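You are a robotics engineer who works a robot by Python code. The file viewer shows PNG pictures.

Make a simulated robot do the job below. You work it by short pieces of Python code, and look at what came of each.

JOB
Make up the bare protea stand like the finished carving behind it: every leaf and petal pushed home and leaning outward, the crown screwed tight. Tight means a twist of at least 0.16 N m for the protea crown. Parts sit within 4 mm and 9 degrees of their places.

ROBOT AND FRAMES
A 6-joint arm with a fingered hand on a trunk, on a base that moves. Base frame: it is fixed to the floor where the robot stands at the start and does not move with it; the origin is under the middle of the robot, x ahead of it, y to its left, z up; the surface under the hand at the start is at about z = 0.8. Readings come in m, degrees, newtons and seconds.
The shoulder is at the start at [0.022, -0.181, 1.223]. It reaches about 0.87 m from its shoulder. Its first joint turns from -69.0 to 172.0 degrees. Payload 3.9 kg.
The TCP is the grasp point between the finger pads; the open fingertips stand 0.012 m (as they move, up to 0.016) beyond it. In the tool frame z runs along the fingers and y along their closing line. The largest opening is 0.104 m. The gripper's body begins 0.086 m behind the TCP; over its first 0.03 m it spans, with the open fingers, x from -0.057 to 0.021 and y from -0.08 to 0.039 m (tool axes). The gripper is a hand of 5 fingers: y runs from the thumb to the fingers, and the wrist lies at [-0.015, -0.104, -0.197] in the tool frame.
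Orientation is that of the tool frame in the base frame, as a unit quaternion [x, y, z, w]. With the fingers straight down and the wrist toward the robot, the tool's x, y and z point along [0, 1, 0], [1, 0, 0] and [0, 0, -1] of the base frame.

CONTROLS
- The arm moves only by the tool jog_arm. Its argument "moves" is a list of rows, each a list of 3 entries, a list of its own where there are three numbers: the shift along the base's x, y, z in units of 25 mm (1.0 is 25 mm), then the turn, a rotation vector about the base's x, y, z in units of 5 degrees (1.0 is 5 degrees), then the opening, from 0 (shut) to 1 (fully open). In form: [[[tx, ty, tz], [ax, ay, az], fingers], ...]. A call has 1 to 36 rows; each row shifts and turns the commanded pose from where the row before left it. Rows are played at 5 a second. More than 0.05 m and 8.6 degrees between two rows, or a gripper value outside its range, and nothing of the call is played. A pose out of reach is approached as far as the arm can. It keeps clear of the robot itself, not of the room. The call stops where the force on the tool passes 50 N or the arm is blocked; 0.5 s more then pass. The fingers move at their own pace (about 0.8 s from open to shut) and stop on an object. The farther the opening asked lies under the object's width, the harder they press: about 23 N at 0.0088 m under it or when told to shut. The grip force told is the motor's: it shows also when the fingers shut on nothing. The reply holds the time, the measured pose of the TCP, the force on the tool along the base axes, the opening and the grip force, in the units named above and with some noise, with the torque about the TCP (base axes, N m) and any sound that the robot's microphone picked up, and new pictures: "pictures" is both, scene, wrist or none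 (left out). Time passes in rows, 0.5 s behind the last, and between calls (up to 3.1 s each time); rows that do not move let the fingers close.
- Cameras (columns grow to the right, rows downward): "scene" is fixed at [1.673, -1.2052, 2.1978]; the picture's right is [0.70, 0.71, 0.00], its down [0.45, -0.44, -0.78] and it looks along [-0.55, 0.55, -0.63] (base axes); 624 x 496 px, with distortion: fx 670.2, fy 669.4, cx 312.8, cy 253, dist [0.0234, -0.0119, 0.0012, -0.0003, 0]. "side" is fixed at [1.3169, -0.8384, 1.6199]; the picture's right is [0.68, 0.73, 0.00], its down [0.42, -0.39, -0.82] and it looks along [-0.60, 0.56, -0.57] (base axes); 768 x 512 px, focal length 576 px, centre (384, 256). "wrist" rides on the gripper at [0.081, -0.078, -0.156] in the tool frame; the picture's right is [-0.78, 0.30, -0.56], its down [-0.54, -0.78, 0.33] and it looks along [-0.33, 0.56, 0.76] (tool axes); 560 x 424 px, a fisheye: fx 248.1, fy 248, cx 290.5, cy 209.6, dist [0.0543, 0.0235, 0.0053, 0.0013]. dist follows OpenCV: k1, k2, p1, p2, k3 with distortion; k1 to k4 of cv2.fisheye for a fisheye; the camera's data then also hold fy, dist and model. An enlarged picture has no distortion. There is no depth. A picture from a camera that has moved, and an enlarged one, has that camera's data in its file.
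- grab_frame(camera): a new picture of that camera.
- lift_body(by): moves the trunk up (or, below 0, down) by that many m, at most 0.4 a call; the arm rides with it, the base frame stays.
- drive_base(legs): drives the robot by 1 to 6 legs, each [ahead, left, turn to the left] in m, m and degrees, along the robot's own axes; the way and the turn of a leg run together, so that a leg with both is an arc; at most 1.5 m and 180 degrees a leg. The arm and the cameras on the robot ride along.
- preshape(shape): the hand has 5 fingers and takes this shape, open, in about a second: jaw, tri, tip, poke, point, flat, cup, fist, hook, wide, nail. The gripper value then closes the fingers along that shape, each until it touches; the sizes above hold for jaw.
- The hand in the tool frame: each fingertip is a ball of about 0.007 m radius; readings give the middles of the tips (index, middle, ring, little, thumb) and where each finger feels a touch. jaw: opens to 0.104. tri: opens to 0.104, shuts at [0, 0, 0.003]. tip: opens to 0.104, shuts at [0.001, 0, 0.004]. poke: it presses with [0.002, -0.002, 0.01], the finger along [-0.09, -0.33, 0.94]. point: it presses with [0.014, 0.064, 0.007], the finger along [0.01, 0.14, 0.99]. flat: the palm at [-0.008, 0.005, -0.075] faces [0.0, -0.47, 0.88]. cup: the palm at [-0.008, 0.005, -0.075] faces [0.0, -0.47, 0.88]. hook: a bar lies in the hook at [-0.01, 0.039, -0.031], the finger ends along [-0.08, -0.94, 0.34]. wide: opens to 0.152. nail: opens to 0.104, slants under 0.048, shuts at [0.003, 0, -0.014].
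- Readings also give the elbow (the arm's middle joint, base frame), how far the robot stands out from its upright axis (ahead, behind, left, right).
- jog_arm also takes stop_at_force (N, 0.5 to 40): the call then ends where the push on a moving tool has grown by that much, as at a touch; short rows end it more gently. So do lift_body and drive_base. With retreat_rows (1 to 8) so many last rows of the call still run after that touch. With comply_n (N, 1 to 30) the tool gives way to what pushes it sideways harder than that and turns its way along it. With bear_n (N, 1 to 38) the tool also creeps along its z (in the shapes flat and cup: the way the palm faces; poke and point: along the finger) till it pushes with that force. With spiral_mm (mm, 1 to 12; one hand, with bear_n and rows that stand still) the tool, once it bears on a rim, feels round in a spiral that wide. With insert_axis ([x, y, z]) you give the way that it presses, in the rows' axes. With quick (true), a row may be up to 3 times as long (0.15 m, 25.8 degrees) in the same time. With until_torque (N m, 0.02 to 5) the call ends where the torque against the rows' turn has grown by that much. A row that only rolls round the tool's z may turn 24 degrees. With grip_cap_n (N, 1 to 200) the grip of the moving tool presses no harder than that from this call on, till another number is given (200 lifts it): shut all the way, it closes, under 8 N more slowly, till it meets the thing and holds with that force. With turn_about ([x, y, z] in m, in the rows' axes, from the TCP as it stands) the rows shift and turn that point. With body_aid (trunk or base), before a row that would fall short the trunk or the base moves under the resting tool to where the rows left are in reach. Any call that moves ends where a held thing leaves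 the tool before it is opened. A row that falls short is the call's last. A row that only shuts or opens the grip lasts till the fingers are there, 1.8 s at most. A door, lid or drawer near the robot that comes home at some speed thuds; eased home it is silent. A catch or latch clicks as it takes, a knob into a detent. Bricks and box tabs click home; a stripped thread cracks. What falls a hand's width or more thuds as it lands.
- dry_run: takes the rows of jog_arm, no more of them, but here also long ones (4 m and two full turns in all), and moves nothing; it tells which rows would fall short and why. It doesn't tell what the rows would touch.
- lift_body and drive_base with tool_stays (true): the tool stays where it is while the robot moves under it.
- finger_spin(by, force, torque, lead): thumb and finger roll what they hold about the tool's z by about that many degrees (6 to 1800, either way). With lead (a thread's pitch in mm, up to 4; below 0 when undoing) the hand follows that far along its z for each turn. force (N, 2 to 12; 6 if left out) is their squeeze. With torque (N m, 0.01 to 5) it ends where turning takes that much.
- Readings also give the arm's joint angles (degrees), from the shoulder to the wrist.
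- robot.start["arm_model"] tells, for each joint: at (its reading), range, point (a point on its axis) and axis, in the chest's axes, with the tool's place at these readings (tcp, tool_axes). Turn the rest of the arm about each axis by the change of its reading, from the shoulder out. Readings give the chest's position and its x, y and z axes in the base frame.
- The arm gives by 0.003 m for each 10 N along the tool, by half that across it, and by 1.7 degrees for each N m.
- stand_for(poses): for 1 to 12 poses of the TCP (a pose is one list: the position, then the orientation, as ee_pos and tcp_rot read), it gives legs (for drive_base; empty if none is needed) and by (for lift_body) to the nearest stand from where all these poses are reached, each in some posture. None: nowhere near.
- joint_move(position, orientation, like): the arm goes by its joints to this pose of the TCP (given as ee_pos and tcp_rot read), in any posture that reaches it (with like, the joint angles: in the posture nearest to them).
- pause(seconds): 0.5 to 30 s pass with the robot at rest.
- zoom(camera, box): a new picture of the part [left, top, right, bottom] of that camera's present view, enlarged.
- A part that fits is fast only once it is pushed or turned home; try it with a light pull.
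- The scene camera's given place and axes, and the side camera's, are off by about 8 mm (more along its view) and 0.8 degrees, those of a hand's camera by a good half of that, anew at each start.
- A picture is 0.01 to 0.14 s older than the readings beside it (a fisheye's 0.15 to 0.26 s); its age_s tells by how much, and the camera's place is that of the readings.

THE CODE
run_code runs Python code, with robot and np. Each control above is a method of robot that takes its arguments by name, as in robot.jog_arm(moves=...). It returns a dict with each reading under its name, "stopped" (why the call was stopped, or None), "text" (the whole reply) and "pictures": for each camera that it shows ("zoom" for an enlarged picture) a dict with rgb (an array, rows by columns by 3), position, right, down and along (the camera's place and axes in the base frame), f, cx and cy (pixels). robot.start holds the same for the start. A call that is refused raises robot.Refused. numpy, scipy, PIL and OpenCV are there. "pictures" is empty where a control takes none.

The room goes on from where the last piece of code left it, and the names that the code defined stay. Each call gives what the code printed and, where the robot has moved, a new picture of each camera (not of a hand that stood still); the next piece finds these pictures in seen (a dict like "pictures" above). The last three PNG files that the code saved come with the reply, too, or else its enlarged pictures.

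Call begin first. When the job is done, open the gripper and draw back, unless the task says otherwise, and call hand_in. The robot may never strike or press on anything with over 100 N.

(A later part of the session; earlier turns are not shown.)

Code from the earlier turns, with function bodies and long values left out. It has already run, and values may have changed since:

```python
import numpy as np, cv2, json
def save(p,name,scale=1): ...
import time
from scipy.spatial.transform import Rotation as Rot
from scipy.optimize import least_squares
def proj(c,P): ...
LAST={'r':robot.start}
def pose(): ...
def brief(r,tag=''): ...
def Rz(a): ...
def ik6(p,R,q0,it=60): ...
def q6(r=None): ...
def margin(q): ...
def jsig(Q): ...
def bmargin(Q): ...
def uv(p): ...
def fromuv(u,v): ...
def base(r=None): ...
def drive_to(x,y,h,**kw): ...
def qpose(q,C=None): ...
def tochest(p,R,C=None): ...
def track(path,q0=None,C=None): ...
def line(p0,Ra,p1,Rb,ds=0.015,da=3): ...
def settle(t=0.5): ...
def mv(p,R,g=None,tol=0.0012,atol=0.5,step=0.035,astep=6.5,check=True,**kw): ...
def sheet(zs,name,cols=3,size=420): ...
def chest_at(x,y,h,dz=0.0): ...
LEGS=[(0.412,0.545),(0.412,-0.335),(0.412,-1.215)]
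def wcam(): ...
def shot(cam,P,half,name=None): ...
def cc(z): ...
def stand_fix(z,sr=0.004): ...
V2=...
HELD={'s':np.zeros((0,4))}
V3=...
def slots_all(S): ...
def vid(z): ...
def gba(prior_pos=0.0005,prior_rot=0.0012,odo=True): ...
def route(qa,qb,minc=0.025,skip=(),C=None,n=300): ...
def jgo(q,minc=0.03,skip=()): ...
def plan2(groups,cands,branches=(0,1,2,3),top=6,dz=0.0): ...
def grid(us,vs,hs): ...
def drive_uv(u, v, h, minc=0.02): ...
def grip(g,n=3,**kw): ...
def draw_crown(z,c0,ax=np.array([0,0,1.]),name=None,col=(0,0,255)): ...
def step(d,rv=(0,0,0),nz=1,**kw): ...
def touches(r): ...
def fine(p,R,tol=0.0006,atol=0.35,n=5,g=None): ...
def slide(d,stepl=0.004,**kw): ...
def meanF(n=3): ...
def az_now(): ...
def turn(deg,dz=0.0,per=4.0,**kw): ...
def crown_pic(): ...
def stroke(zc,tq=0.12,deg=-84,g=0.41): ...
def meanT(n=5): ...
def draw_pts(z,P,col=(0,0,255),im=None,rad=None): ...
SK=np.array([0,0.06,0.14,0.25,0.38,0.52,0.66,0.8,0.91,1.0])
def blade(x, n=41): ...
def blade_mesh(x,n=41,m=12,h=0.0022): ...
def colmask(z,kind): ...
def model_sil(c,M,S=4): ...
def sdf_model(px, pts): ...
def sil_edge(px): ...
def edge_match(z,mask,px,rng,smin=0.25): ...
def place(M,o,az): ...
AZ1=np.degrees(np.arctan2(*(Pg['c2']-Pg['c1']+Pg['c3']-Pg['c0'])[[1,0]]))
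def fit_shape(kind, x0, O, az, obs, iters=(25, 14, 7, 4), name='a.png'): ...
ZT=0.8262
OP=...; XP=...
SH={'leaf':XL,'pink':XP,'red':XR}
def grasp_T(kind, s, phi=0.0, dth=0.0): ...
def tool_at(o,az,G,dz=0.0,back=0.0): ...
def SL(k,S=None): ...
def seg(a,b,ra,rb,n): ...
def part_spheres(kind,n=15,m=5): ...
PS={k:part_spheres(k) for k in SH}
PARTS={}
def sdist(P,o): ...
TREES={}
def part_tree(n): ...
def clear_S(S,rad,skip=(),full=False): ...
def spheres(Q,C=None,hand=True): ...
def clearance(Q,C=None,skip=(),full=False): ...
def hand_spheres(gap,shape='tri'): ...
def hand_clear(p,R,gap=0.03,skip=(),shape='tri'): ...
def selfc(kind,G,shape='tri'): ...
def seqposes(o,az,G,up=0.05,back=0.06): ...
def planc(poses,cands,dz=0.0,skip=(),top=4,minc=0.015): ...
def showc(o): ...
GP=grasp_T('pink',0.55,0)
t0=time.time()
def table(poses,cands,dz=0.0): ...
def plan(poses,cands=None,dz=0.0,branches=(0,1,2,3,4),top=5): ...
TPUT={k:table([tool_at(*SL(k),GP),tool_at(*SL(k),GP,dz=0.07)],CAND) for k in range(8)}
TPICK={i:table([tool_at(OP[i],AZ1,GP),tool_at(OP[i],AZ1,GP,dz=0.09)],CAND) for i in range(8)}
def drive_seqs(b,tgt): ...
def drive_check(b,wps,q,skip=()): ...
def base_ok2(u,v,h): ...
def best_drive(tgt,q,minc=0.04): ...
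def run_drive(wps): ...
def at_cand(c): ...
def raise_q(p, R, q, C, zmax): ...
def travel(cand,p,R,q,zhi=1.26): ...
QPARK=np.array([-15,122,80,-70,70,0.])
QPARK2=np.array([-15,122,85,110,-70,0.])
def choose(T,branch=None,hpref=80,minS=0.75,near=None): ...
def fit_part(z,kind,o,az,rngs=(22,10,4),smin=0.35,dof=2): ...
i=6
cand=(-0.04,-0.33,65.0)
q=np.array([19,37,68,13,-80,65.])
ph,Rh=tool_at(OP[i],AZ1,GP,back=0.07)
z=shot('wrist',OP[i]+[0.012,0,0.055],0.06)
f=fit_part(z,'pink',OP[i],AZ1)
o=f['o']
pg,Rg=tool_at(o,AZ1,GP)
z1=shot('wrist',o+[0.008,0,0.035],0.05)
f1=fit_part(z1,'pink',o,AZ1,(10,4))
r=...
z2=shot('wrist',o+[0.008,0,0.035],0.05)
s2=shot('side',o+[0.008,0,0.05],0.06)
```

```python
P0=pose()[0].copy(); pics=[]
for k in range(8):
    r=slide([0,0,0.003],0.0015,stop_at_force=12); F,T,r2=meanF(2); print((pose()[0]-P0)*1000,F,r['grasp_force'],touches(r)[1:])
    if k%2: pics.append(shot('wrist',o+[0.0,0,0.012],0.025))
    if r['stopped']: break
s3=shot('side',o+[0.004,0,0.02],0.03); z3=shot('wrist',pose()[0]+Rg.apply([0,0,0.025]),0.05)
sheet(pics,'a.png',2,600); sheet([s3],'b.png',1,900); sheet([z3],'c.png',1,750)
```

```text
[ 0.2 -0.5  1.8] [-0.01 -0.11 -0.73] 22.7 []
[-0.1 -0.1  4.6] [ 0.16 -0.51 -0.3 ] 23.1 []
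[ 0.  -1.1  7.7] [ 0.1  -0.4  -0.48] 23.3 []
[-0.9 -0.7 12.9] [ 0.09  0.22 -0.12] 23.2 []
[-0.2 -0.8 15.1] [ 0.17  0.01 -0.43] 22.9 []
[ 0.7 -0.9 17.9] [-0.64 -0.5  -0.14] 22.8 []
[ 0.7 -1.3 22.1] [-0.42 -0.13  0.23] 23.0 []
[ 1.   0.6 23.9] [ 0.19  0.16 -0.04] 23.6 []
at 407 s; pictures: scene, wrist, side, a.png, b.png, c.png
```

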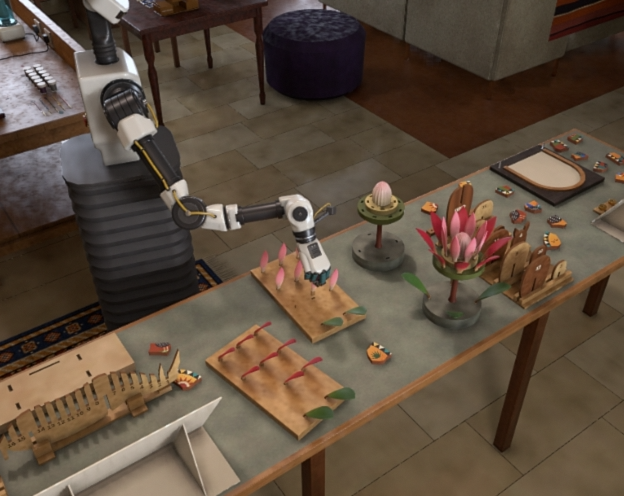

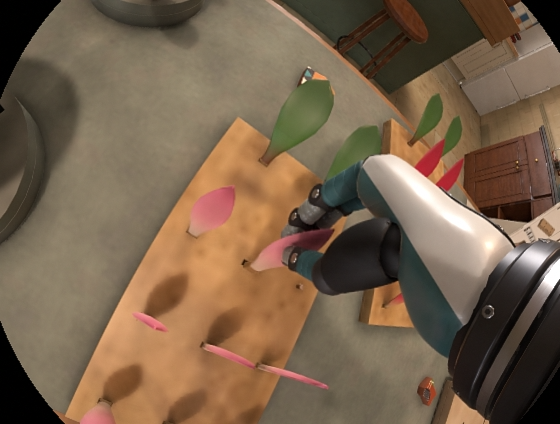

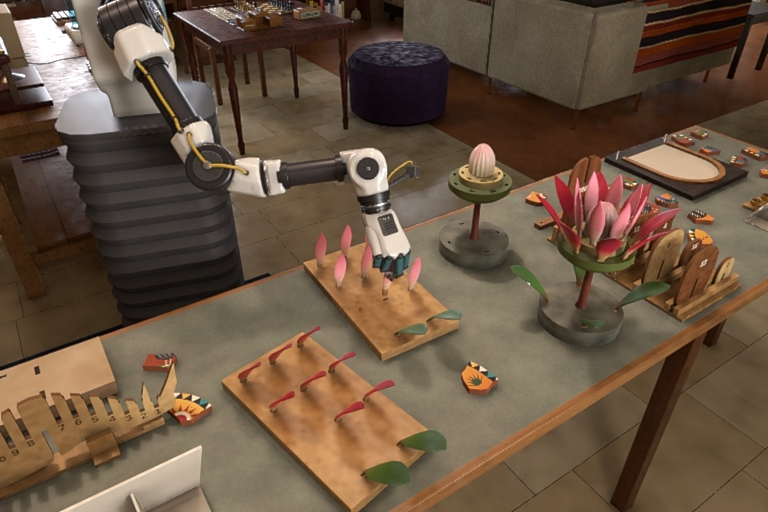

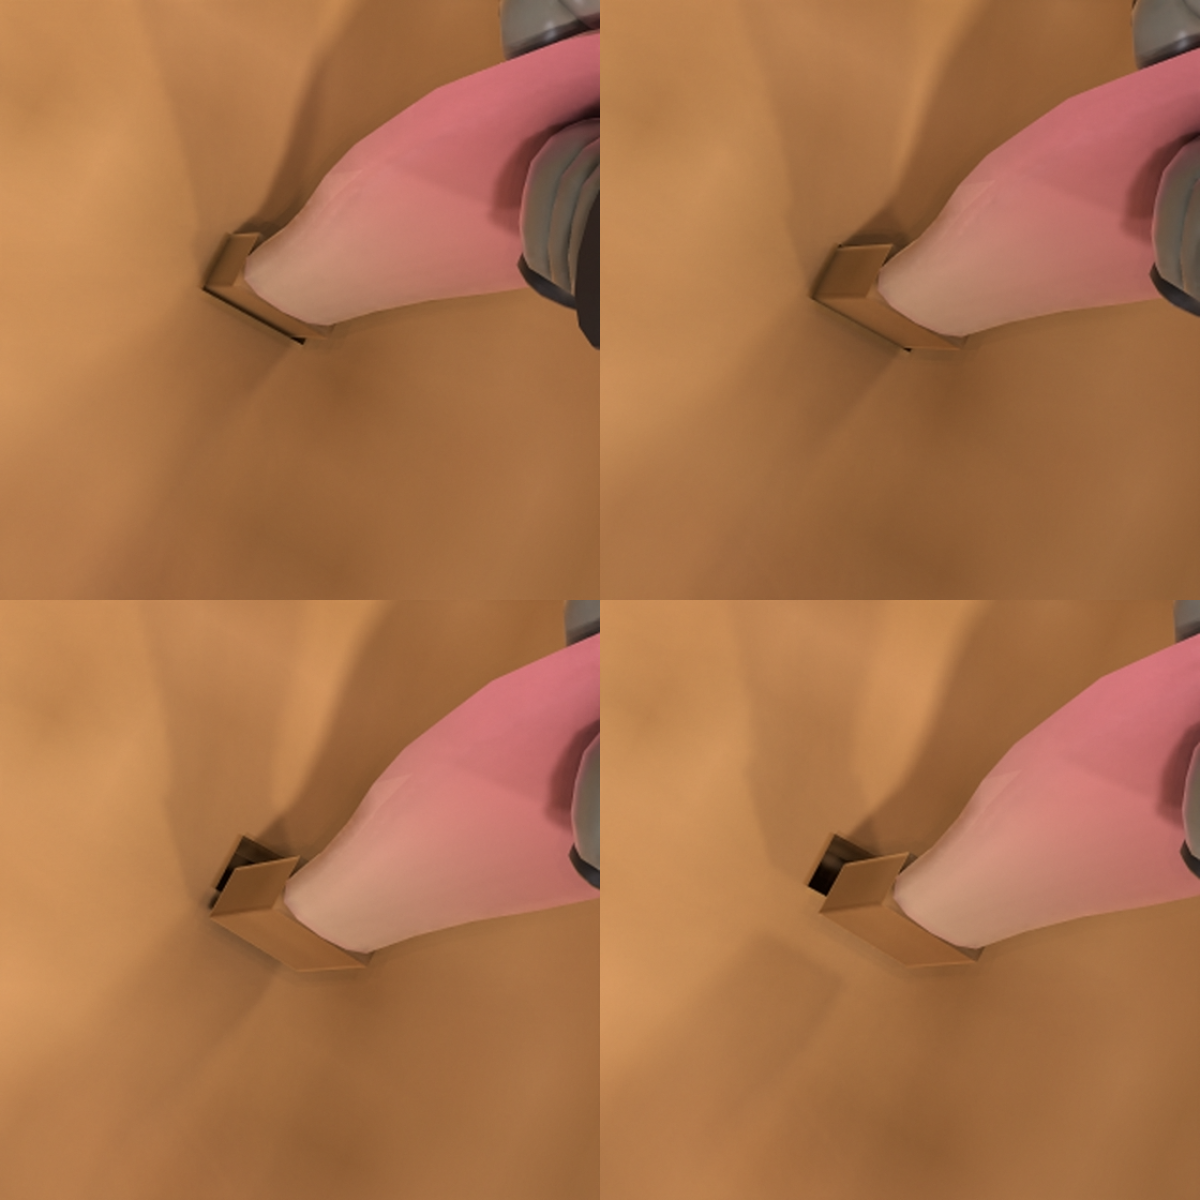

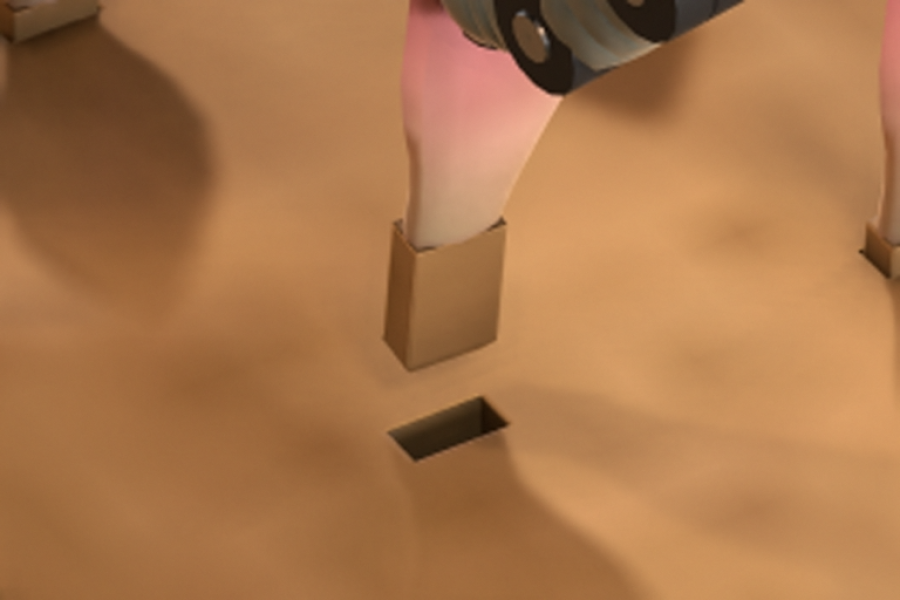

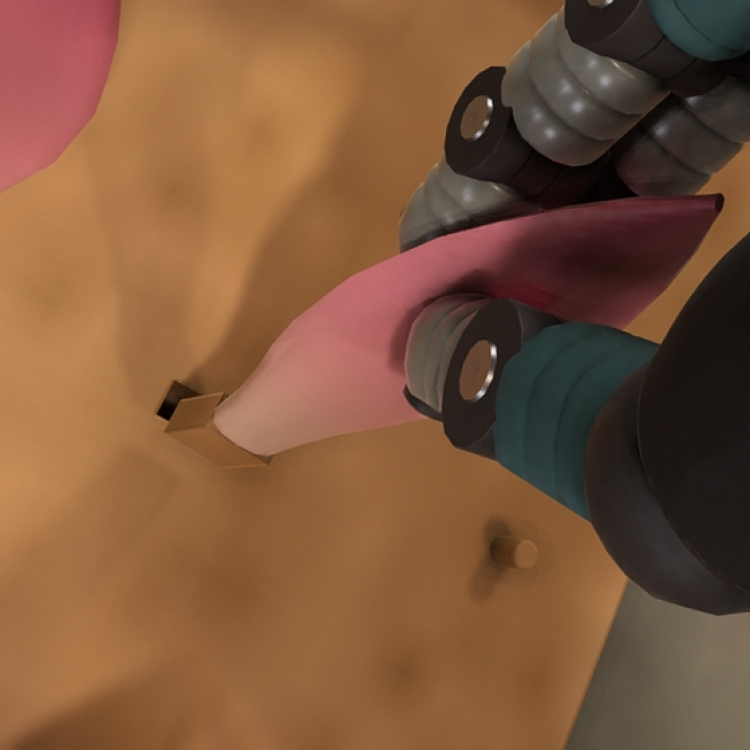

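```python
cw=cc(pics[3]); cs=cc(s3); ks=768/900; kw=560/600
obsS=[((-1,-1,1),392,222),((1,-1,1),415,250),((1,1,1),507,223),((-1,-1,0),385,339),((1,-1,0),409,370),((1,1,0),497,340)]
obsW=[((-1,1,0),221,312),((1,1,0),245,267),((-1,-1,0),306,366),((1,1,1),308,253),((-1,1,1),285,299),((-1,-1,1),377,360)]
slS=[((-1,-1),389,433),((1,-1),415,461),((1,1),509,425),((-1,1),483,397)]; slW=[((-1,1),208,286),((1,1),233,234)]
def res(x):
    R=Rot.from_rotvec(x[3:6])*Rz(AZ1); o_=[]
    cor=lambda k:x[:3]+R.apply([k[0]*x[6]/2,k[1]*x[7]/2,k[2]*x[8]])
    sl=lambda k:np.r_[x[11:13],ZT]+Rz(AZ1).apply([k[0]*x[13]/2,k[1]*x[14]/2,0])
    for k,u,v in obsS: o_+=list(proj(cs,cor(k))[0]+x[9:11]-np.array([u,v])*ks)
    for k,u,v in slS: o_+=list(proj(cs,sl(k))[0]+x[9:11]-np.array([u,v])*ks)
    for k,u,v in obsW: o_+=list(proj(cw,cor(k))[0]-np.array([u,v])*kw)
    for k,u,v in slW: o_+=list(proj(cw,sl(k))[0]-np.array([u,v])*kw)
    return np.array(o_)
s=least_squares(res,np.r_[o[:2],ZT+0.012,0,0,0,0.0056,0.0116,0.015,0,0,o[:2],0.0066,0.0126],x_scale=[.001]*3+[.02]*3+[.001]*3+[5,5]+[.001]*4)
x=s.x; print('bottom',x[:3],'rel slot',(x[:3]-np.r_[x[11:13],ZT])*1000,'rot',np.degrees(x[3:6]),'dims',x[6:9]*1000,'slot',x[13:]*1000,x[9:11],s.fun.std())
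print('lift',(pose()[0]-P0)*1000)
```

```text
bottom [ 0.5908 -0.1681  0.8366] rel slot [-3.4038  1.6496 10.4079] rot [ 0.5332  6.1167 -3.5439] dims [ 5.4485 11.931  18.6125] slot [ 6.1739 12.8767] [12.6881 13.1384] 1.120743173448898
lift [ 1.   0.6 23.9]
at 407 s; pictures: none, as the robot has not moved
```

```python
TEN=dict(t=0.0056,w=0.0119,z0=-0.0143,z1=0.004)
def tenon_corners(): return {(i,j,k):np.array([i*TEN['t']/2,j*TEN['w']/2,TEN['z1'] if k else TEN['z0']]) for i in(-1,1) for j in(-1,1) for k in(0,1)}
def tenon_edges(campos_part):
    Cn=tenon_corners(); c=campos_part; vis={('x',i):i*c[0]>TEN['t']/2 for i in(-1,1)}; vis.update({('y',j):j*c[1]>TEN['w']/2 for j in(-1,1)}); vis[('z',0)]=c[2]<TEN['z0']; vis[('z',1)]=c[2]>TEN['z1']
    E=[]
    for i in(-1,1):
        for j in(-1,1):
            if vis['x',i] or vis['y',j]: E.append((Cn[i,j,0],Cn[i,j,1],'v'))
        if vis['x',i]: E+=[(Cn[i,-1,0],Cn[i,1,0],'b'),(Cn[i,-1,1],Cn[i,1,1],'t')]
        if vis['y',i]: E+=[(Cn[-1,i,0],Cn[1,i,0],'b'),(Cn[-1,i,1],Cn[1,i,1],'t')]
    return E
def draw_tenon(z,o,R,im=None,col=(0,255,255),sc=1,zmin=None):
    c=cc(z); im=np.asarray(z['rgb']).copy() if im is None else im
    for a,b,k in tenon_edges(R.inv().apply(c['position']-o)):
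        a=a.copy(); b=b.copy()
        if zmin is not None: a[2]=max(a[2],zmin); b[2]=max(b[2],zmin)
        px=(proj(c,o+R.apply([a,b]))+0.5)*sc-0.5; cv2.line(im,*[tuple(np.round(p*16).astype(int)) for p in px],col,1,cv2.LINE_AA,4)
    return im
a=shot('side',OP[7]+[0,0,0.004],0.018); b=shot('side',PARTS['M19'][1]+[0,0,0.004],0.018); c_=shot('side',PARTS['M13'][1]+[0,0,0.004],0.018); d_=shot('side',PARTS['M14'][1]+[0,0,0.004],0.018)
sheet([draw_tenon(a,OP[7],Rz(AZ1),zmin=0),draw_tenon(b,PARTS['M19'][1],Rz(PARTS['M19'][2]),zmin=0),draw_tenon(c_,PARTS['M13'][1],Rz(PARTS['M13'][2]),zmin=0),draw_tenon(d_,PARTS['M14'][1],Rz(PARTS['M14'][2]),zmin=0)],'a.png',2,768)
```

```text
at 407 s; pictures: a.png
```

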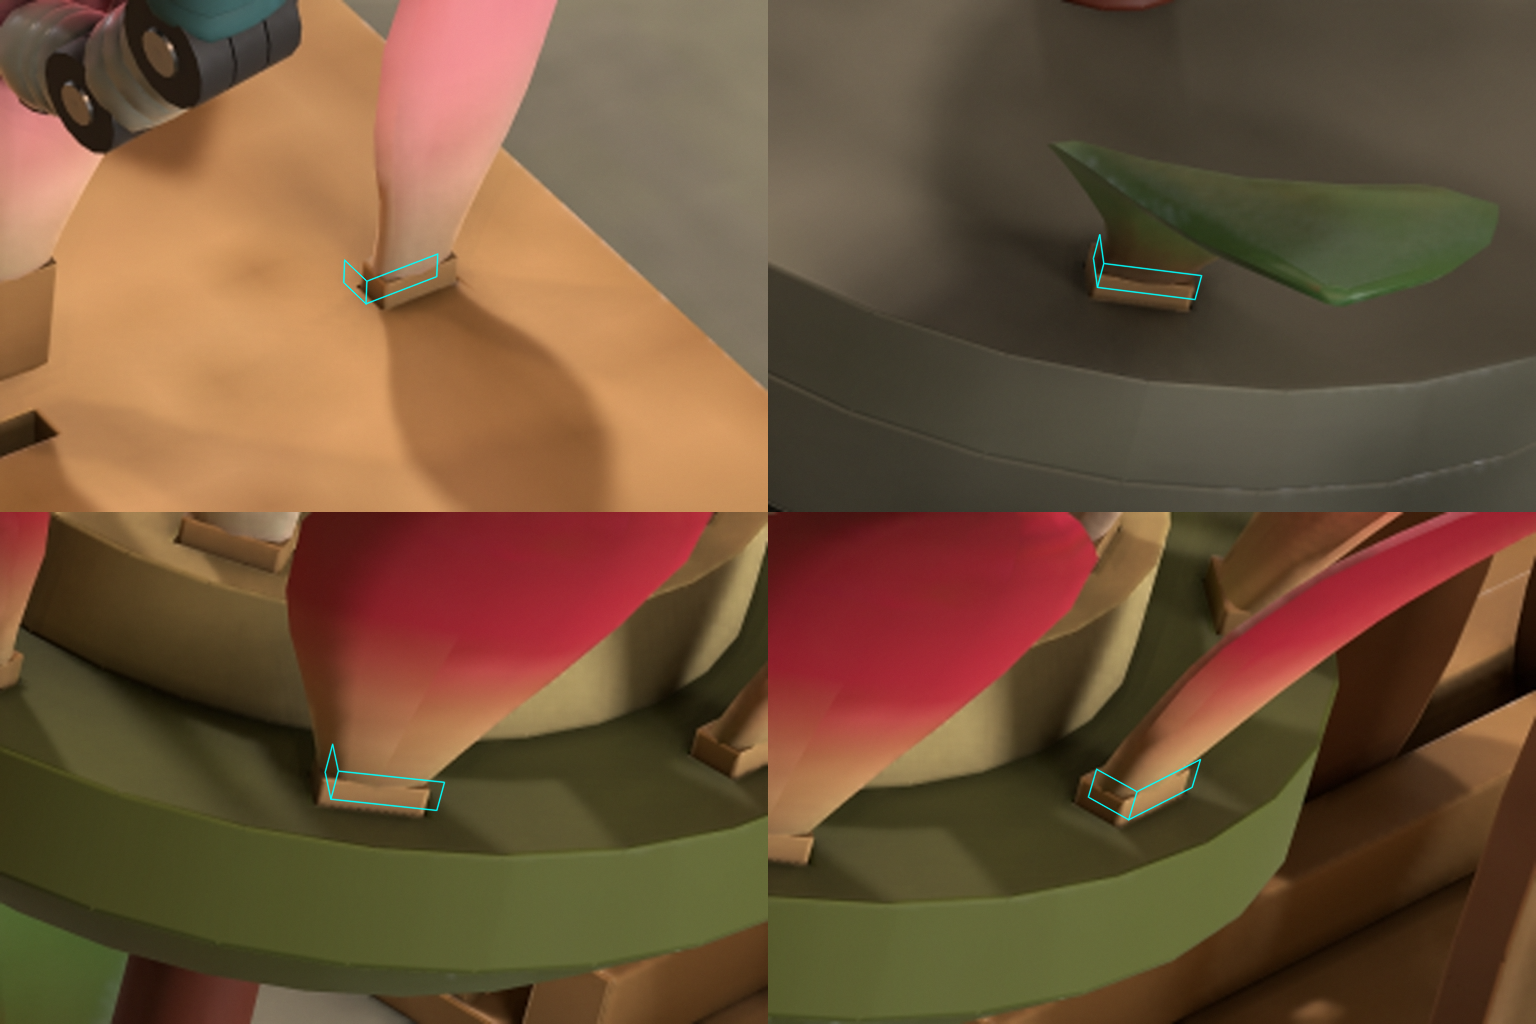

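```python
def occluded(c,P,tcp,gap=0.004,grow=0.002):
    H=hand_spheres(gap); H=H[(H[:,1]<-0.006)&(H[:,2]>-0.13)&(H[:,0]<0.03)]; S=tcp[0]+tcp[1].apply(H[:,:3])-c['position']
    d=P-c['position']; L=np.linalg.norm(d,axis=1); d=d/L[:,None]; t=d@S.T
    dist=np.sqrt(np.maximum((S*S).sum(1)[None]-t*t,0))
    return ((dist<H[:,3][None]+grow)&(t<L[:,None])).any(1)
def grad_match(I,pa,pb,rg,lo=0.15,hi=0.85):
    # best parallel-ish line near the segment pa-pb: returns two points on it, the normal and the strength
    d=pb-pa; L=np.linalg.norm(d); 
    if L<6: return None
    n=np.array([-d[1],d[0]])/L; s=np.linspace(lo,hi,max(6,int(L*(hi-lo)/1.5))); t=np.arange(-rg-4,rg+4.01,0.5)
    Q=pa+s[:,None,None]*d+t[None,:,None]*n; H,W=I.shape[:2]
    if Q.min()<0 or Q[...,0].max()>W-1 or Q[...,1].max()>H-1: return None
    V=cv2.remap(I,Q[...,0].astype(np.float32),Q[...,1].astype(np.float32),cv2.INTER_LINEAR); G=V[:,4:]-V[:,:-4]; tt=t[2:-2]; best=None
    for sl in np.arange(-2,2.1,1.0)*min(1,rg/4):
        sh=(s-0.5)/(hi-lo)*sl*2; Gs=np.stack([G[i,np.clip(np.arange(len(tt))+int(round(sh[i])),0,len(tt)-1)] for i in range(len(s))])
        pr=np.linalg.norm(np.median(Gs,0),axis=-1); w=np.where(np.abs(tt)<=rg,pr*np.exp(-0.5*(tt/(rg*0.9))**2),0); k=w.argmax()
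        if best is None or w[k]>best[0]:
            a,b=max(0,k-3),min(len(tt),k+4); ww=pr[a:b]**3; best=(w[k],(tt[a:b]*ww).sum()/max(ww.sum(),1e-9),sl,pr[k])
    _,t0_,sl,st=best
    return [(lo,pa+lo*d+(t0_-sl/2)*n),(hi,pa+hi*d+(t0_+sl/2)*n)],n,st
def inhand(z,kind,G,x0=None,ty=0.0015,zvis=None,plan_=((22,0),(9,0),(5,7),(3,4),(3,2.5)),sig=(0.0012,0.0008,0.0012),srot=0.08):
    c=cc(z); tp,tR=z['tcp']; mask=colmask(z,kind); M=blade_mesh(SH[kind]); Mf=M.reshape(-1,3); k_=c['f']/1400
    I=np.log(cv2.GaussianBlur(np.asarray(z['rgb']).astype(np.float32),(0,0),0.8)+20)
    Ri=G[1].inv(); oi=-Ri.apply(G[0]); gp=np.array([0,0,0.003])
    def T(x):
        D=Rot.from_rotvec(x[:3]); return gp+D.apply(oi-gp)+x[3:],D*Ri
    def Wd(x):
        o_,R_=T(x); return tp+tR.apply(o_),tR*R_
    xp=np.r_[0,0,0,0,ty,0]; x=xp.copy() if x0 is None else np.array(x0,float); TE=[]
    for rb,rt in plan_:
        o_,R_=Wd(x); Pw=o_+R_.apply(Mf); m=edge_match(z,mask,proj(c,Pw).reshape(*M.shape[:2],2),rb*k_,0.38)
        if len(m): m=m[~occluded(c,Pw[m[:,0].astype(int)],z['tcp'])]
        if len(m)==0: m=np.zeros((0,5))
        TE=[]
        if rt:
            for a,b,kk in tenon_edges(R_.inv().apply(c['position']-o_)):
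                if kk=='t': continue
                if zvis is not None:
                    if kk=='b': continue
                    a=a.copy(); a[2]=zvis
                pa,pb=proj(c,o_+R_.apply([a,b])); g=grad_match(I,pa,pb,rt*k_)
                if g is None or g[2]<0.035: continue
                for s_,q in g[0]: TE.append(np.r_[a+(b-a)*s_,q,g[1],min(1,g[2]/0.15)])
        TE=np.array(TE).reshape(-1,8); PB=Mf[m[:,0].astype(int)]
        def res(x):
            o_,R_=Wd(x); e1=((proj(c,o_+R_.apply(PB))-m[:,1:3])*m[:,3:5]).sum(1)/k_ if len(m) else np.zeros(0)
            e2=((proj(c,o_+R_.apply(TE[:,:3]))-TE[:,3:5])*TE[:,5:7]).sum(1)/k_ if len(TE) else np.zeros(0)
            return e1,e2
        rob=lambda e,s:np.sign(e)*s*np.sqrt(np.log1p((e/s)**2))
        def f(x):
            e1,e2=res(x); return np.r_[rob(e1,max(1.2,rb/4))/2.5,rob(e2,max(0.8,rt/3))*(TE[:,7] if len(TE) else 1)/0.5,x[:3]/srot,(x[3:]-xp[3:])/np.array(sig)]
        x=least_squares(f,x,x_scale=[.02]*3+[.001]*3).x
    e1,e2=res(x); o_,R_=Wd(x); sc=2; im=cv2.resize(np.asarray(z['rgb']),None,fx=sc,fy=sc,interpolation=cv2.INTER_CUBIC)
    for u,v in proj(c,o_+R_.apply(PB)) if len(PB) else []: cv2.circle(im,(int((u+.25)*sc*16),int((v+.25)*sc*16)),20,(0,255,255),-1,cv2.LINE_AA,4)
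    draw_tenon(z,o_,R_,im,sc=sc,zmin=zvis)
    return dict(x=x,T=T(x),W=(o_,R_),im=im,nb=len(e1),eb=float(np.median(np.abs(e1))) if len(e1) else 9,nt=len(e2),et=float(np.median(np.abs(e2))) if len(e2) else 9)
def pshot(G,half=0.048):
    p,R=pose(); oi=-G[1].inv().apply(G[0]); return shot('wrist',p+R.apply(oi*0.3+[0,0,0.0]),half)
def ihprint(h): print('in hand rot',np.degrees(h['x'][:3]).round(1),'shift',(h['x'][3:]*1000).round(1),'blade',h['nb'],round(h['eb'],2),'tenon',h['nt'],round(h['et'],2))
z=pshot(GP); h=inhand(z,'pink',GP); ihprint(h)
o_,R_=h['W']; print('bottom',o_+R_.apply([0,0,TEN['z0']]),'rot',(R_*Rz(AZ1).inv()).as_rotvec(degrees=True))
h2=inhand(z2,'pink',GP,zvis=0.001); ihprint(h2); print(h2['W'][0],(h2['W'][1]*Rz(AZ1).inv()).as_rotvec(degrees=True))
sheet([h['im']],'a.png',1,1120); sheet([draw_tenon(s3,o_,R_)],'b.png',1,900)
```

```text
in hand rot [ 3.  -1.9 -7.3] shift [3.2 1.5 1.9] blade 22 0.82 tenon 8 0.73
bottom [ 0.5926 -0.169   0.8339] rot [0.227  2.809  7.2641]
in hand rot [-0.2 -1.1 -0.2] shift [0.6 1.7 0.1] blade 30 0.48 tenon 0 9
[ 0.5958 -0.1713  0.8251] [-1.0694 -0.2472  0.2089]
at 407 s; pictures: a.png, b.png
```

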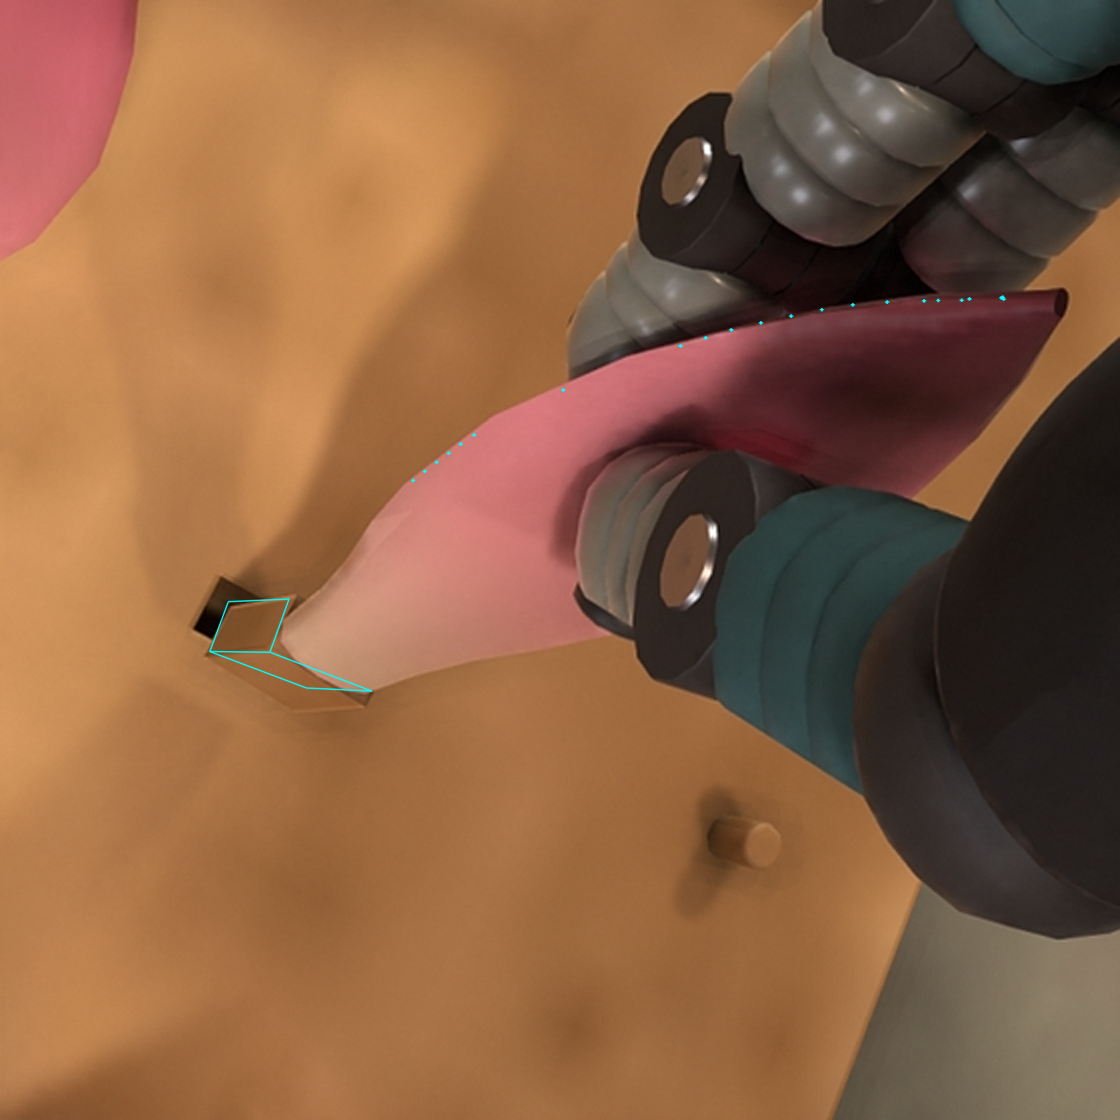

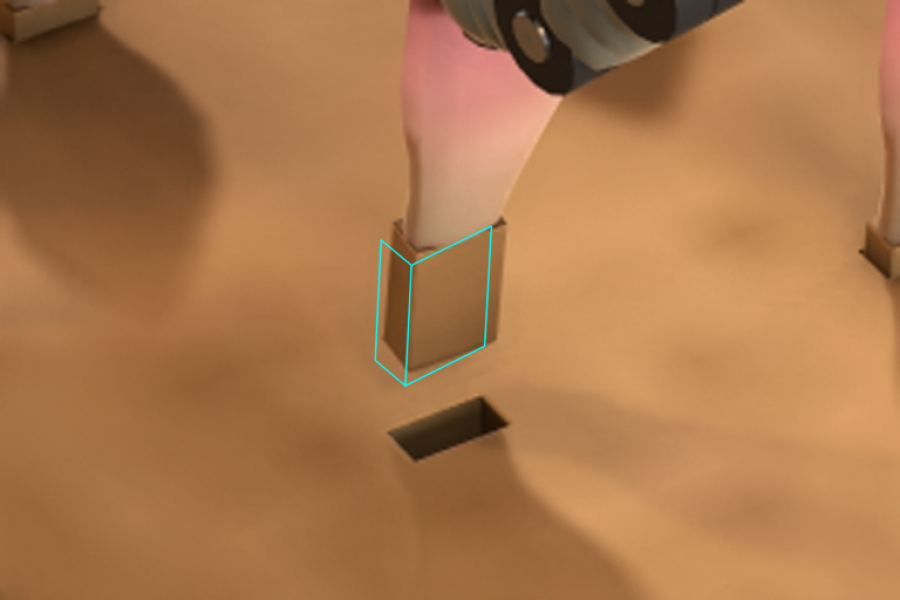

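```python
def colmask(z,kind):
    im=cv2.GaussianBlur(np.asarray(z['rgb']),(0,0),0.8).astype(np.float32)+1; r_,g_,b_=im[...,0],im[...,1],im[...,2]
    if kind=='leaf': return (g_>r_*1.0)&(g_>b_*1.17)
    if kind=='red': return (g_<r_*0.5)&(b_>g_*0.8)&(r_>30)
    return (r_>g_*1.27)&(b_>g_*0.72)&(r_>28)
XP0=XP.copy()
def fit_shape2(kind,x0,obs,smin=0.06,iters=(8,4,3),name='a.png'):
    # obs: (view, place, az); each has its own small image shift
    cams=[cc(z) for z,_,_ in obs]; masks=[colmask(z,kind) for z,_,_ in obs]; x=np.r_[x0,np.zeros(2*len(obs))]
    pix=lambda x,j,M: proj(cams[j],place(M,obs[j][1],obs[j][2]))+x[14+2*j:16+2*j]
    for rg in iters:
        M=blade_mesh(x); ms=[]
        for j in range(len(obs)):
            m=edge_match(obs[j][0],masks[j],pix(x,j,M).reshape(*M.shape[:2],2),rg,smin)
            if obs[j][0]['cam']=='wrist' and len(m): m=m[~occluded(cams[j],place(M,obs[j][1],obs[j][2])[m[:,0].astype(int)],obs[j][0]['tcp'],0.027,0.0)]
            ms.append(m)
        def res(x):
            M=blade_mesh(x); return np.r_[np.concatenate([((pix(x,j,M)[m[:,0].astype(int)]-m[:,1:3])*m[:,3:5]).sum(1) for j,m in enumerate(ms) if len(m)]),(x[4:14]-x0[4:])/0.002,(x[:4]-x0[:4])/[0.001,1.5,3,4],x[14:]/1.0]
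        s=least_squares(res,x,x_scale=np.r_[.01,5,5,5,[.002]*10,[2]*2*len(obs)],loss='soft_l1',max_nfev=10); x=s.x
    print(x[:14],x[14:].round(1),np.median(np.abs(s.fun))); ims=[]; M=blade_mesh(x)
    for j in range(min(3,len(obs))):
        im=np.asarray(obs[j][0]['rgb']).copy(); px=pix(x,j,M); idx,_=sil_edge(px.reshape(*M.shape[:2],2))
        for u,v in px[idx]: cv2.circle(im,(int(u*16),int(v*16)),12,(0,255,255),-1,cv2.LINE_AA,4)
        ims.append(im)
    sheet(ims,name,3,600); return x[:14]
sP7=shot('side',OP[7]+[0.01,0,0.055],0.06); zP7=shot('wrist',OP[7]+[0.01,0,0.055],0.06)
XP=fit_shape2('pink',XP0,[(z1,f1['o'],AZ1),(zP7,OP[7]+f1['o']-OP[6],AZ1),(sP7,OP[7]+[0.0015,0.0008,0],AZ1)]+[(V3['t1'],OP[k],AZ1) for k in range(6)])
SH['pink']=XP
_occ=occluded
def occluded(c,P,tcp,gap=0.004,grow=0.0): return _occ(c,P,tcp,gap,grow)
p,R=pose(); mv(p+[0,0,0.11],R,step=0.025); HELD['s']=np.c_[GP[1].inv().apply(np.array([[0,0,-0.012],[0,0,0.005],[0.008,0,0.025],[0.014,0,0.045]])-GP[0]),[0.008,0.008,0.013,0.016]]
mv(p+[0.02,-0.10,0.11],R); settle()
z=pshot(GP); h=inhand(z,'pink',GP); ihprint(h); o_,R_=h['W']; s4=shot('side',o_+[0,0,0.01],0.03)
sheet([h['im']],'b.png',1,1120); sheet([draw_tenon(s4,o_,R_)],'c.png',1,900)
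```

```text
[  0.1062  23.0869 -19.6082  21.7099   0.0045   0.0047   0.0065   0.0108   0.0139   0.0147   0.0137   0.0102   0.0057   0.0001] [ 0.1 -1.4 -9.2 -0.8  3.5  3.   0.1 -5.6  0.5 -5.3  0.6 -5.4  0.1 -7.1 -1.5 -6.7  0.5 -6.7] 0.5538394990830482
Traceback (most recent call last):
  File "code75", line 32, in <module>
    mv(p+[0.02,-0.10,0.11],R); settle()
    ~~^^^^^^^^^^^^^^^^^^^^^^^
  File "code17", line 6, in mv
    if lc is None or lc[1]<1.5: raise RuntimeError('line not feasible %s'%(lc,))
                                ^^^^^^^^^^^^^^^^^^^^^^^^^^^^^^^^^^^^^^^^^^^^^^^^
RuntimeError: line not feasible None
at 408 s; pictures: scene, wrist, side, a.png
```

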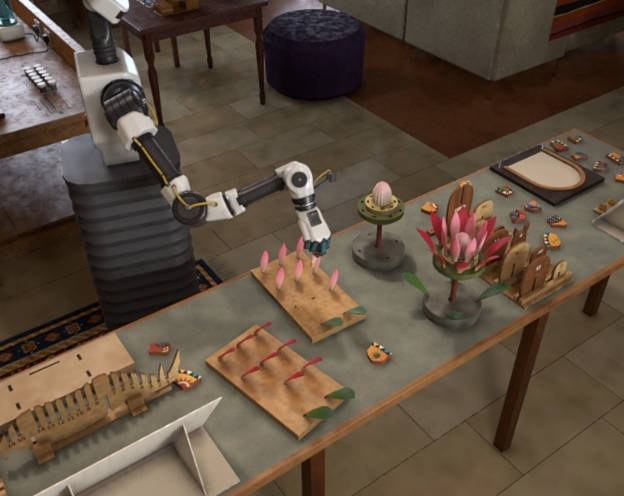

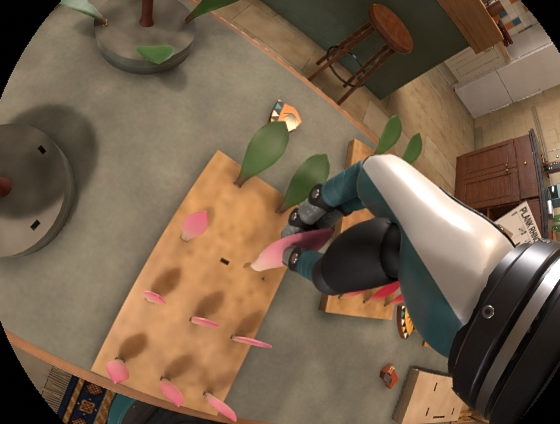

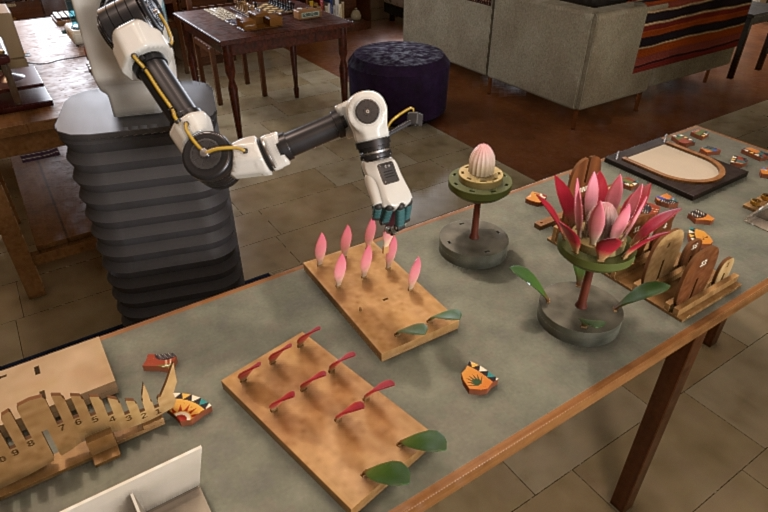

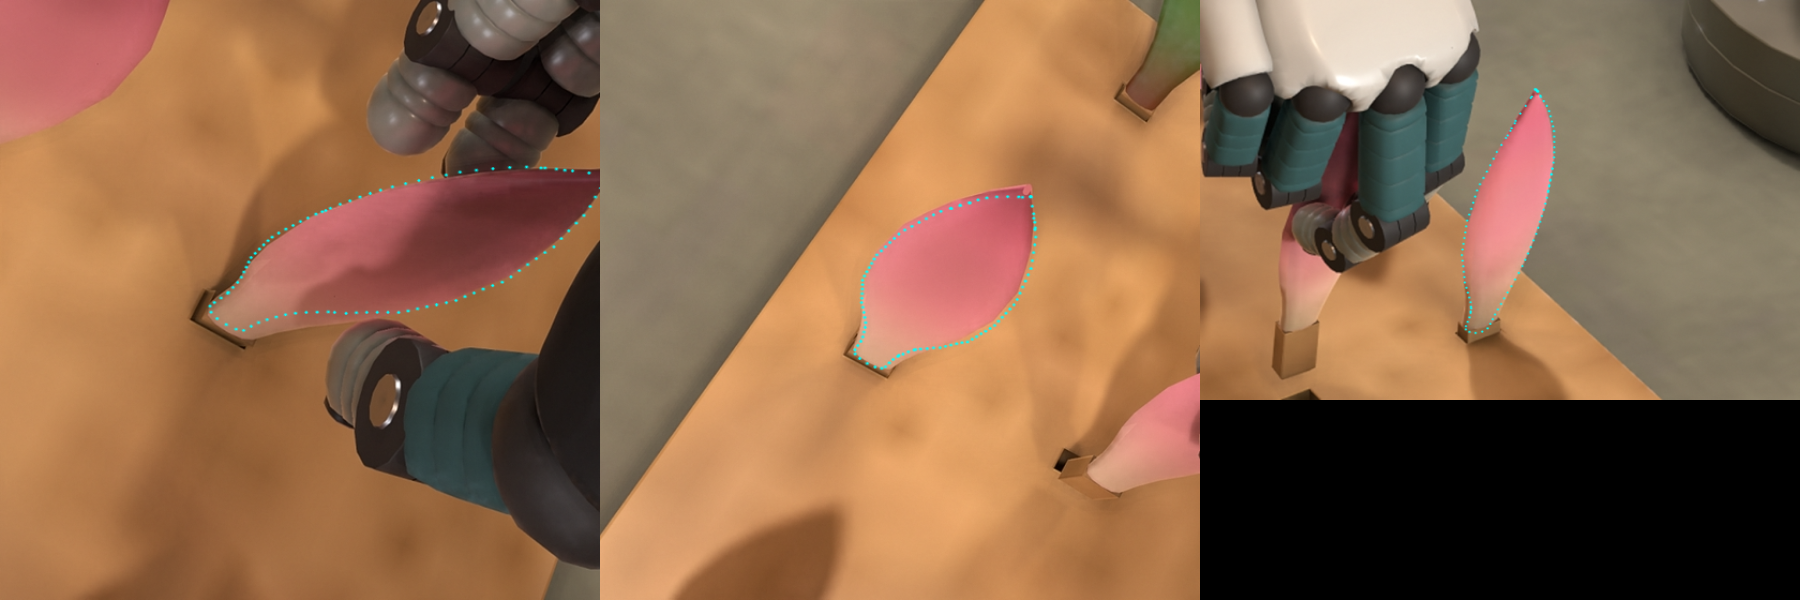

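```python
def blade(x,n=41):
    s=np.linspace(0,1,n); th=np.radians(x[1]+x[2]*s+(x[18]*(s*s-s+1/6) if len(x)>14 else 0)); ds=x[0]/(n-1); tm=(th[1:]+th[:-1])/2
    C=np.c_[np.r_[0,np.cumsum(np.sin(tm)*ds)],np.zeros(n),0.003+np.r_[0,np.cumsum(np.cos(tm)*ds)]]
    return C,th,np.interp(s,SK,x[4:14])
def blade_mesh(x,n=41,m=12,h=0.0022):
    C,th,w=blade(x,n); N=np.c_[np.cos(th),np.zeros(n),-np.sin(th)]; a=np.linspace(0,2*np.pi,m,endpoint=False); s=np.linspace(0,1,n)
    hh=np.interp(s,[0,0.3,0.7,1],x[14:18]) if len(x)>14 else h*np.clip((1-s)*6+0.3,0,1)
    off=hh[:,None]*np.sin(a)[None]-x[3]*(w[:,None]*np.cos(a)[None])**2
    return C[:,None]+w[:,None,None]*np.cos(a)[None,:,None]*np.array([0,1,0.])+off[:,:,None]*N[:,None]
def fit_shape2(kind,x0,obs,smin=0.06,iters=(14,8,5,4,3),name='a.png',show=(0,1,2,3,4,5)):
    n0=19; x0=np.r_[x0,0.0025,0.0025,0.002,0.0012,0] if len(x0)==14 else x0
    cams=[cc(z) for z,_,_ in obs]; masks=[colmask(z,kind) for z,_,_ in obs]; x=np.r_[x0,np.zeros(2*len(obs))]
    pix=lambda x,j,M: proj(cams[j],place(M,obs[j][1],obs[j][2]))+x[n0+2*j:n0+2+2*j]
    for it,rg in enumerate(iters):
        M=blade_mesh(x[:n0]); ms=[]
        for j in range(len(obs)):
            m=edge_match(obs[j][0],masks[j],pix(x,j,M).reshape(*M.shape[:2],2),rg,smin)
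            if obs[j][0]['cam']=='wrist' and len(m): m=m[~occluded(cams[j],place(M,obs[j][1],obs[j][2])[m[:,0].astype(int)],obs[j][0]['tcp'],0.027,-0.002)]
            ms.append(m)
        def res(x):
            M=blade_mesh(x[:n0]); return np.r_[np.concatenate([((pix(x,j,M)[m[:,0].astype(int)]-m[:,1:3])*m[:,3:5]).sum(1) for j,m in enumerate(ms) if len(m)]),(x[:n0]-x0)/np.r_[0.001,2,4,4,[0.002]*10,[0.0006]*4,5]*(10 if it==0 else 1),x[n0:]/8.0]
        s=least_squares(res,x,x_scale=np.r_[.01,5,5,5,[.002]*10,[.001]*4,5,[2]*2*len(obs)],loss='soft_l1',max_nfev=10); x=s.x
    print(x[:n0],x[n0:].round(1),np.median(np.abs(s.fun))); ims=[]; M=blade_mesh(x[:n0])
    for j in show:
        im=np.asarray(obs[j][0]['rgb']).copy(); px=pix(x,j,M); idx,_=sil_edge(px.reshape(*M.shape[:2],2))
        for u,v in px[idx]: cv2.circle(im,(int(u*16),int(v*16)),12,(0,255,255),-1,cv2.LINE_AA,4)
        ims.append(im)
    sheet(ims,name,3,600); return x[:n0]
x0=XP0.copy(); x0[4:8]=[0.0052,0.0056,0.0075,0.011]; x0[3]=8; x0[13]=0.0008
XP=fit_shape2('pink',x0,[(z1,f1['o'],AZ1),(zP7,OP[7]+f1['o']-OP[6],AZ1),(sP7,OP[7]+[0.0015,0.0008,0],AZ1),(V3['p'],OP[3],AZ1),(V3['p'],OP[4],AZ1)]+[(V3['t1'],OP[k],AZ1) for k in range(6)]+[(V2['t1'],OP[k],AZ1) for k in (0,1,2,3,6)])
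SH['pink']=XP
```

```text
[ 0.105  15.6443 -4.5148  3.3875  0.0052  0.0052  0.0071  0.0106  0.0135  0.0148  0.0138  0.0105  0.0063  0.0012  0.0024  0.0041  0.0036  0.0019
 -2.8291] [ -0.3   0.4 -10.6  -3.6   2.6   6.3  -3.5  -8.1  -6.6  -7.   -0.7  -5.2   0.3  -5.4   0.5  -5.4  -1.5  -4.6  -2.   -4.3   1.   -4.3  -2.9  -2.6
  -1.9  -2.4  -1.   -1.4  -3.8  -2.2  -3.3  -0.5] 0.4264699203999218
at 408 s; pictures: a.png
```

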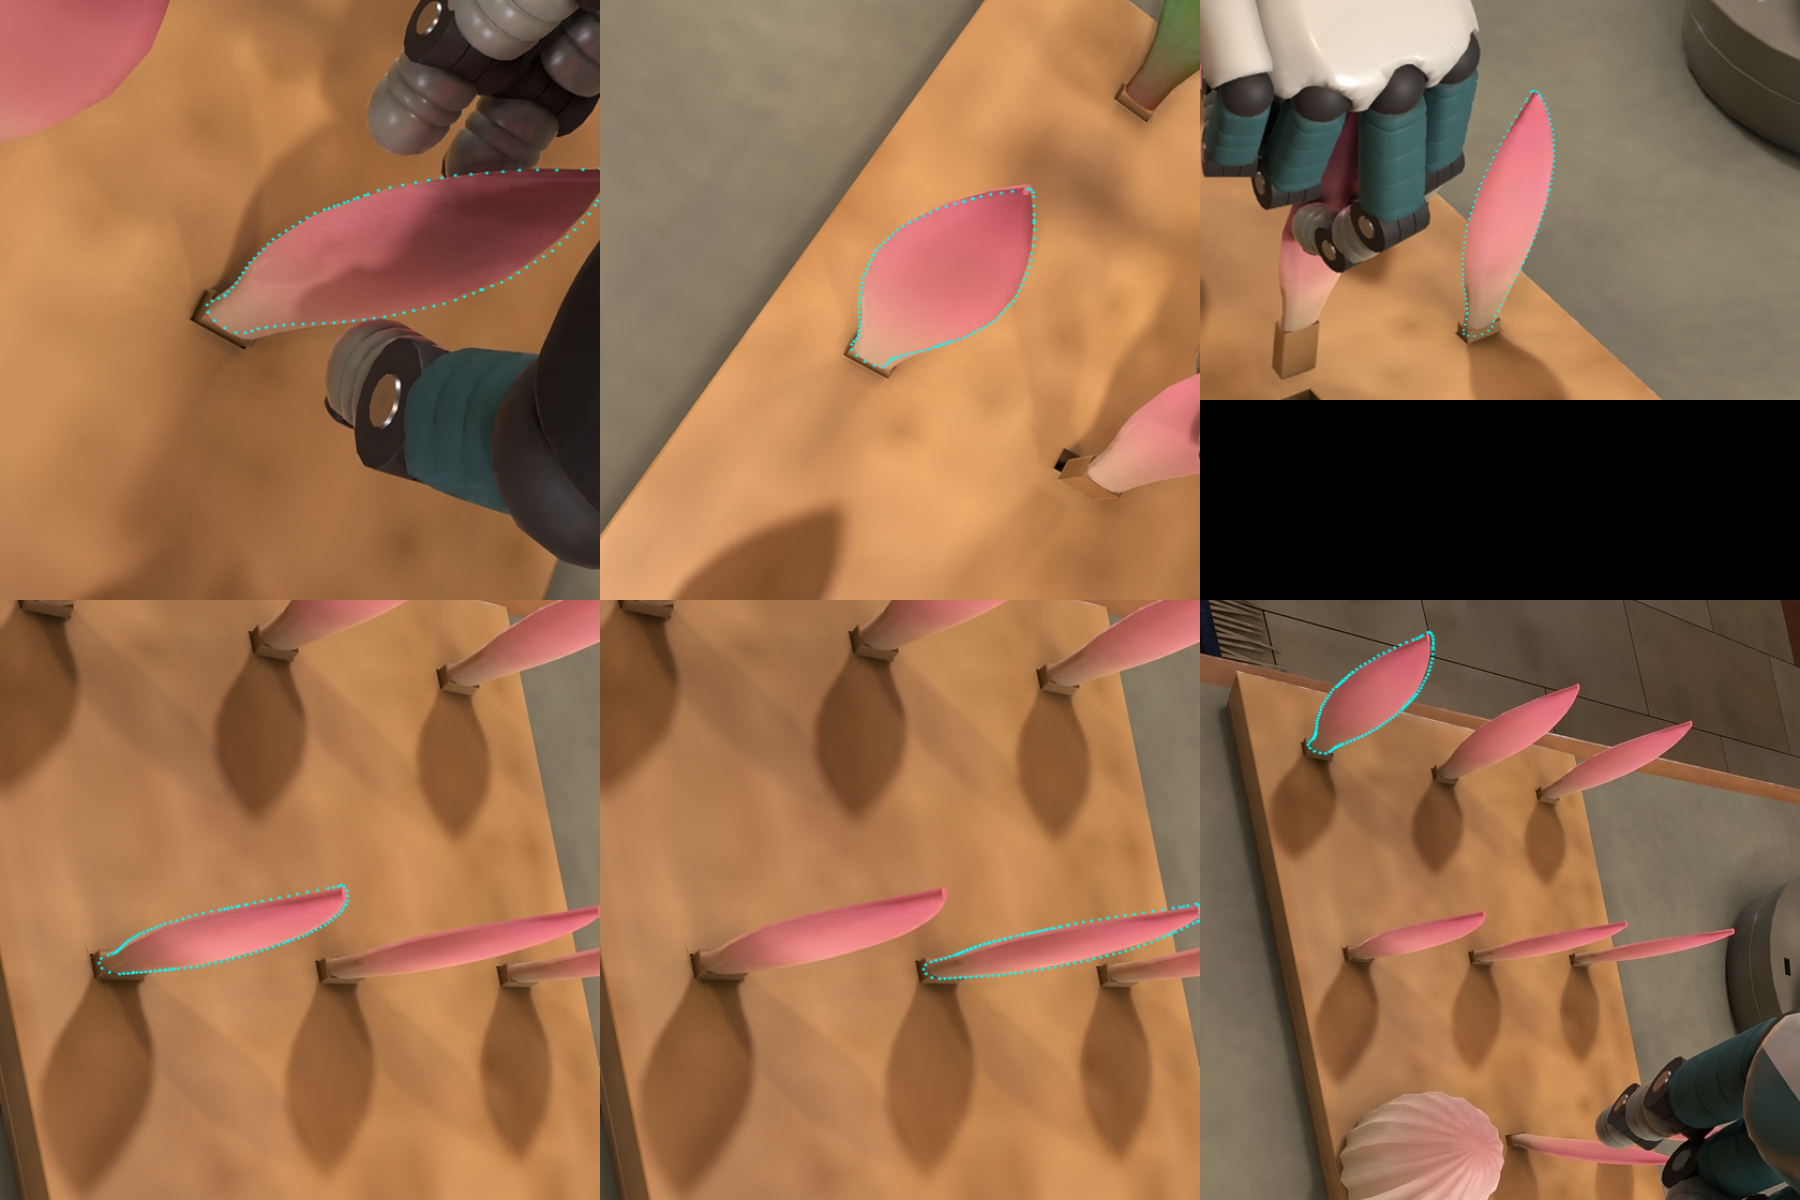

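```python
PS['pink']=part_spheres('pink'); TREES.clear()
PARTS['P6'][1]=None
k=7; cand=(0.04,-0.15,80.0); q=np.array([-32,116,80,-82,74,-58.])
ph,Rh=tool_at(*SL(k),GP,dz=0.014+0.04)
t0=time.time(); r=travel(cand,ph,Rh,q); brief(r); print(q6(),base(),touches(r),time.time()-t0); settle()
z=pshot(GP); h=inhand(z,'pink',GP); ihprint(h); o_,R_=h['W']; s4=shot('side',o_+[0,0,-0.01],0.035)
zs=shot('wrist',SL(k)[0],0.06); print(stand_fix(zs,0.005))
sheet([h['im']],'a.png',1,1120); sheet([draw_tenon(s4,o_,R_)],'b.png',1,900); save(zs,'c.png')
```

```text
Traceback (most recent call last):
  File "code77", line 5, in <module>
    t0=time.time(); r=travel(cand,ph,Rh,q); brief(r); print(q6(),base(),touches(r),time.time()-t0); settle()
                      ~~~~~~^^^^^^^^^^^^^^
  File "code68", line 51, in travel
    if w is not None and clearance(qh)[0]>0.04: jgo(qh)
                                                ~~~^^^^
  File "code36", line 17, in jgo
    r=jmove(*qpose(v),v)
  File "code13", line 15, in jmove
    r=upd(robot.joint_move(position=[float(x) for x in p],orientation=[float(x) for x in R.as_quat()],like=to7(q)))
          ~~~~~~~~~~~~~~~~^^^^^^^^^^^^^^^^^^^^^^^^^^^^^^^^^^^^^^^^^^^^^^^^^^^^^^^^^^^^^^^^^^^^^^^^^^^^^^^^^^^^^^^^
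Refused: it found no way there; nothing moved
at 408 s; pictures: scene, wrist, side
```

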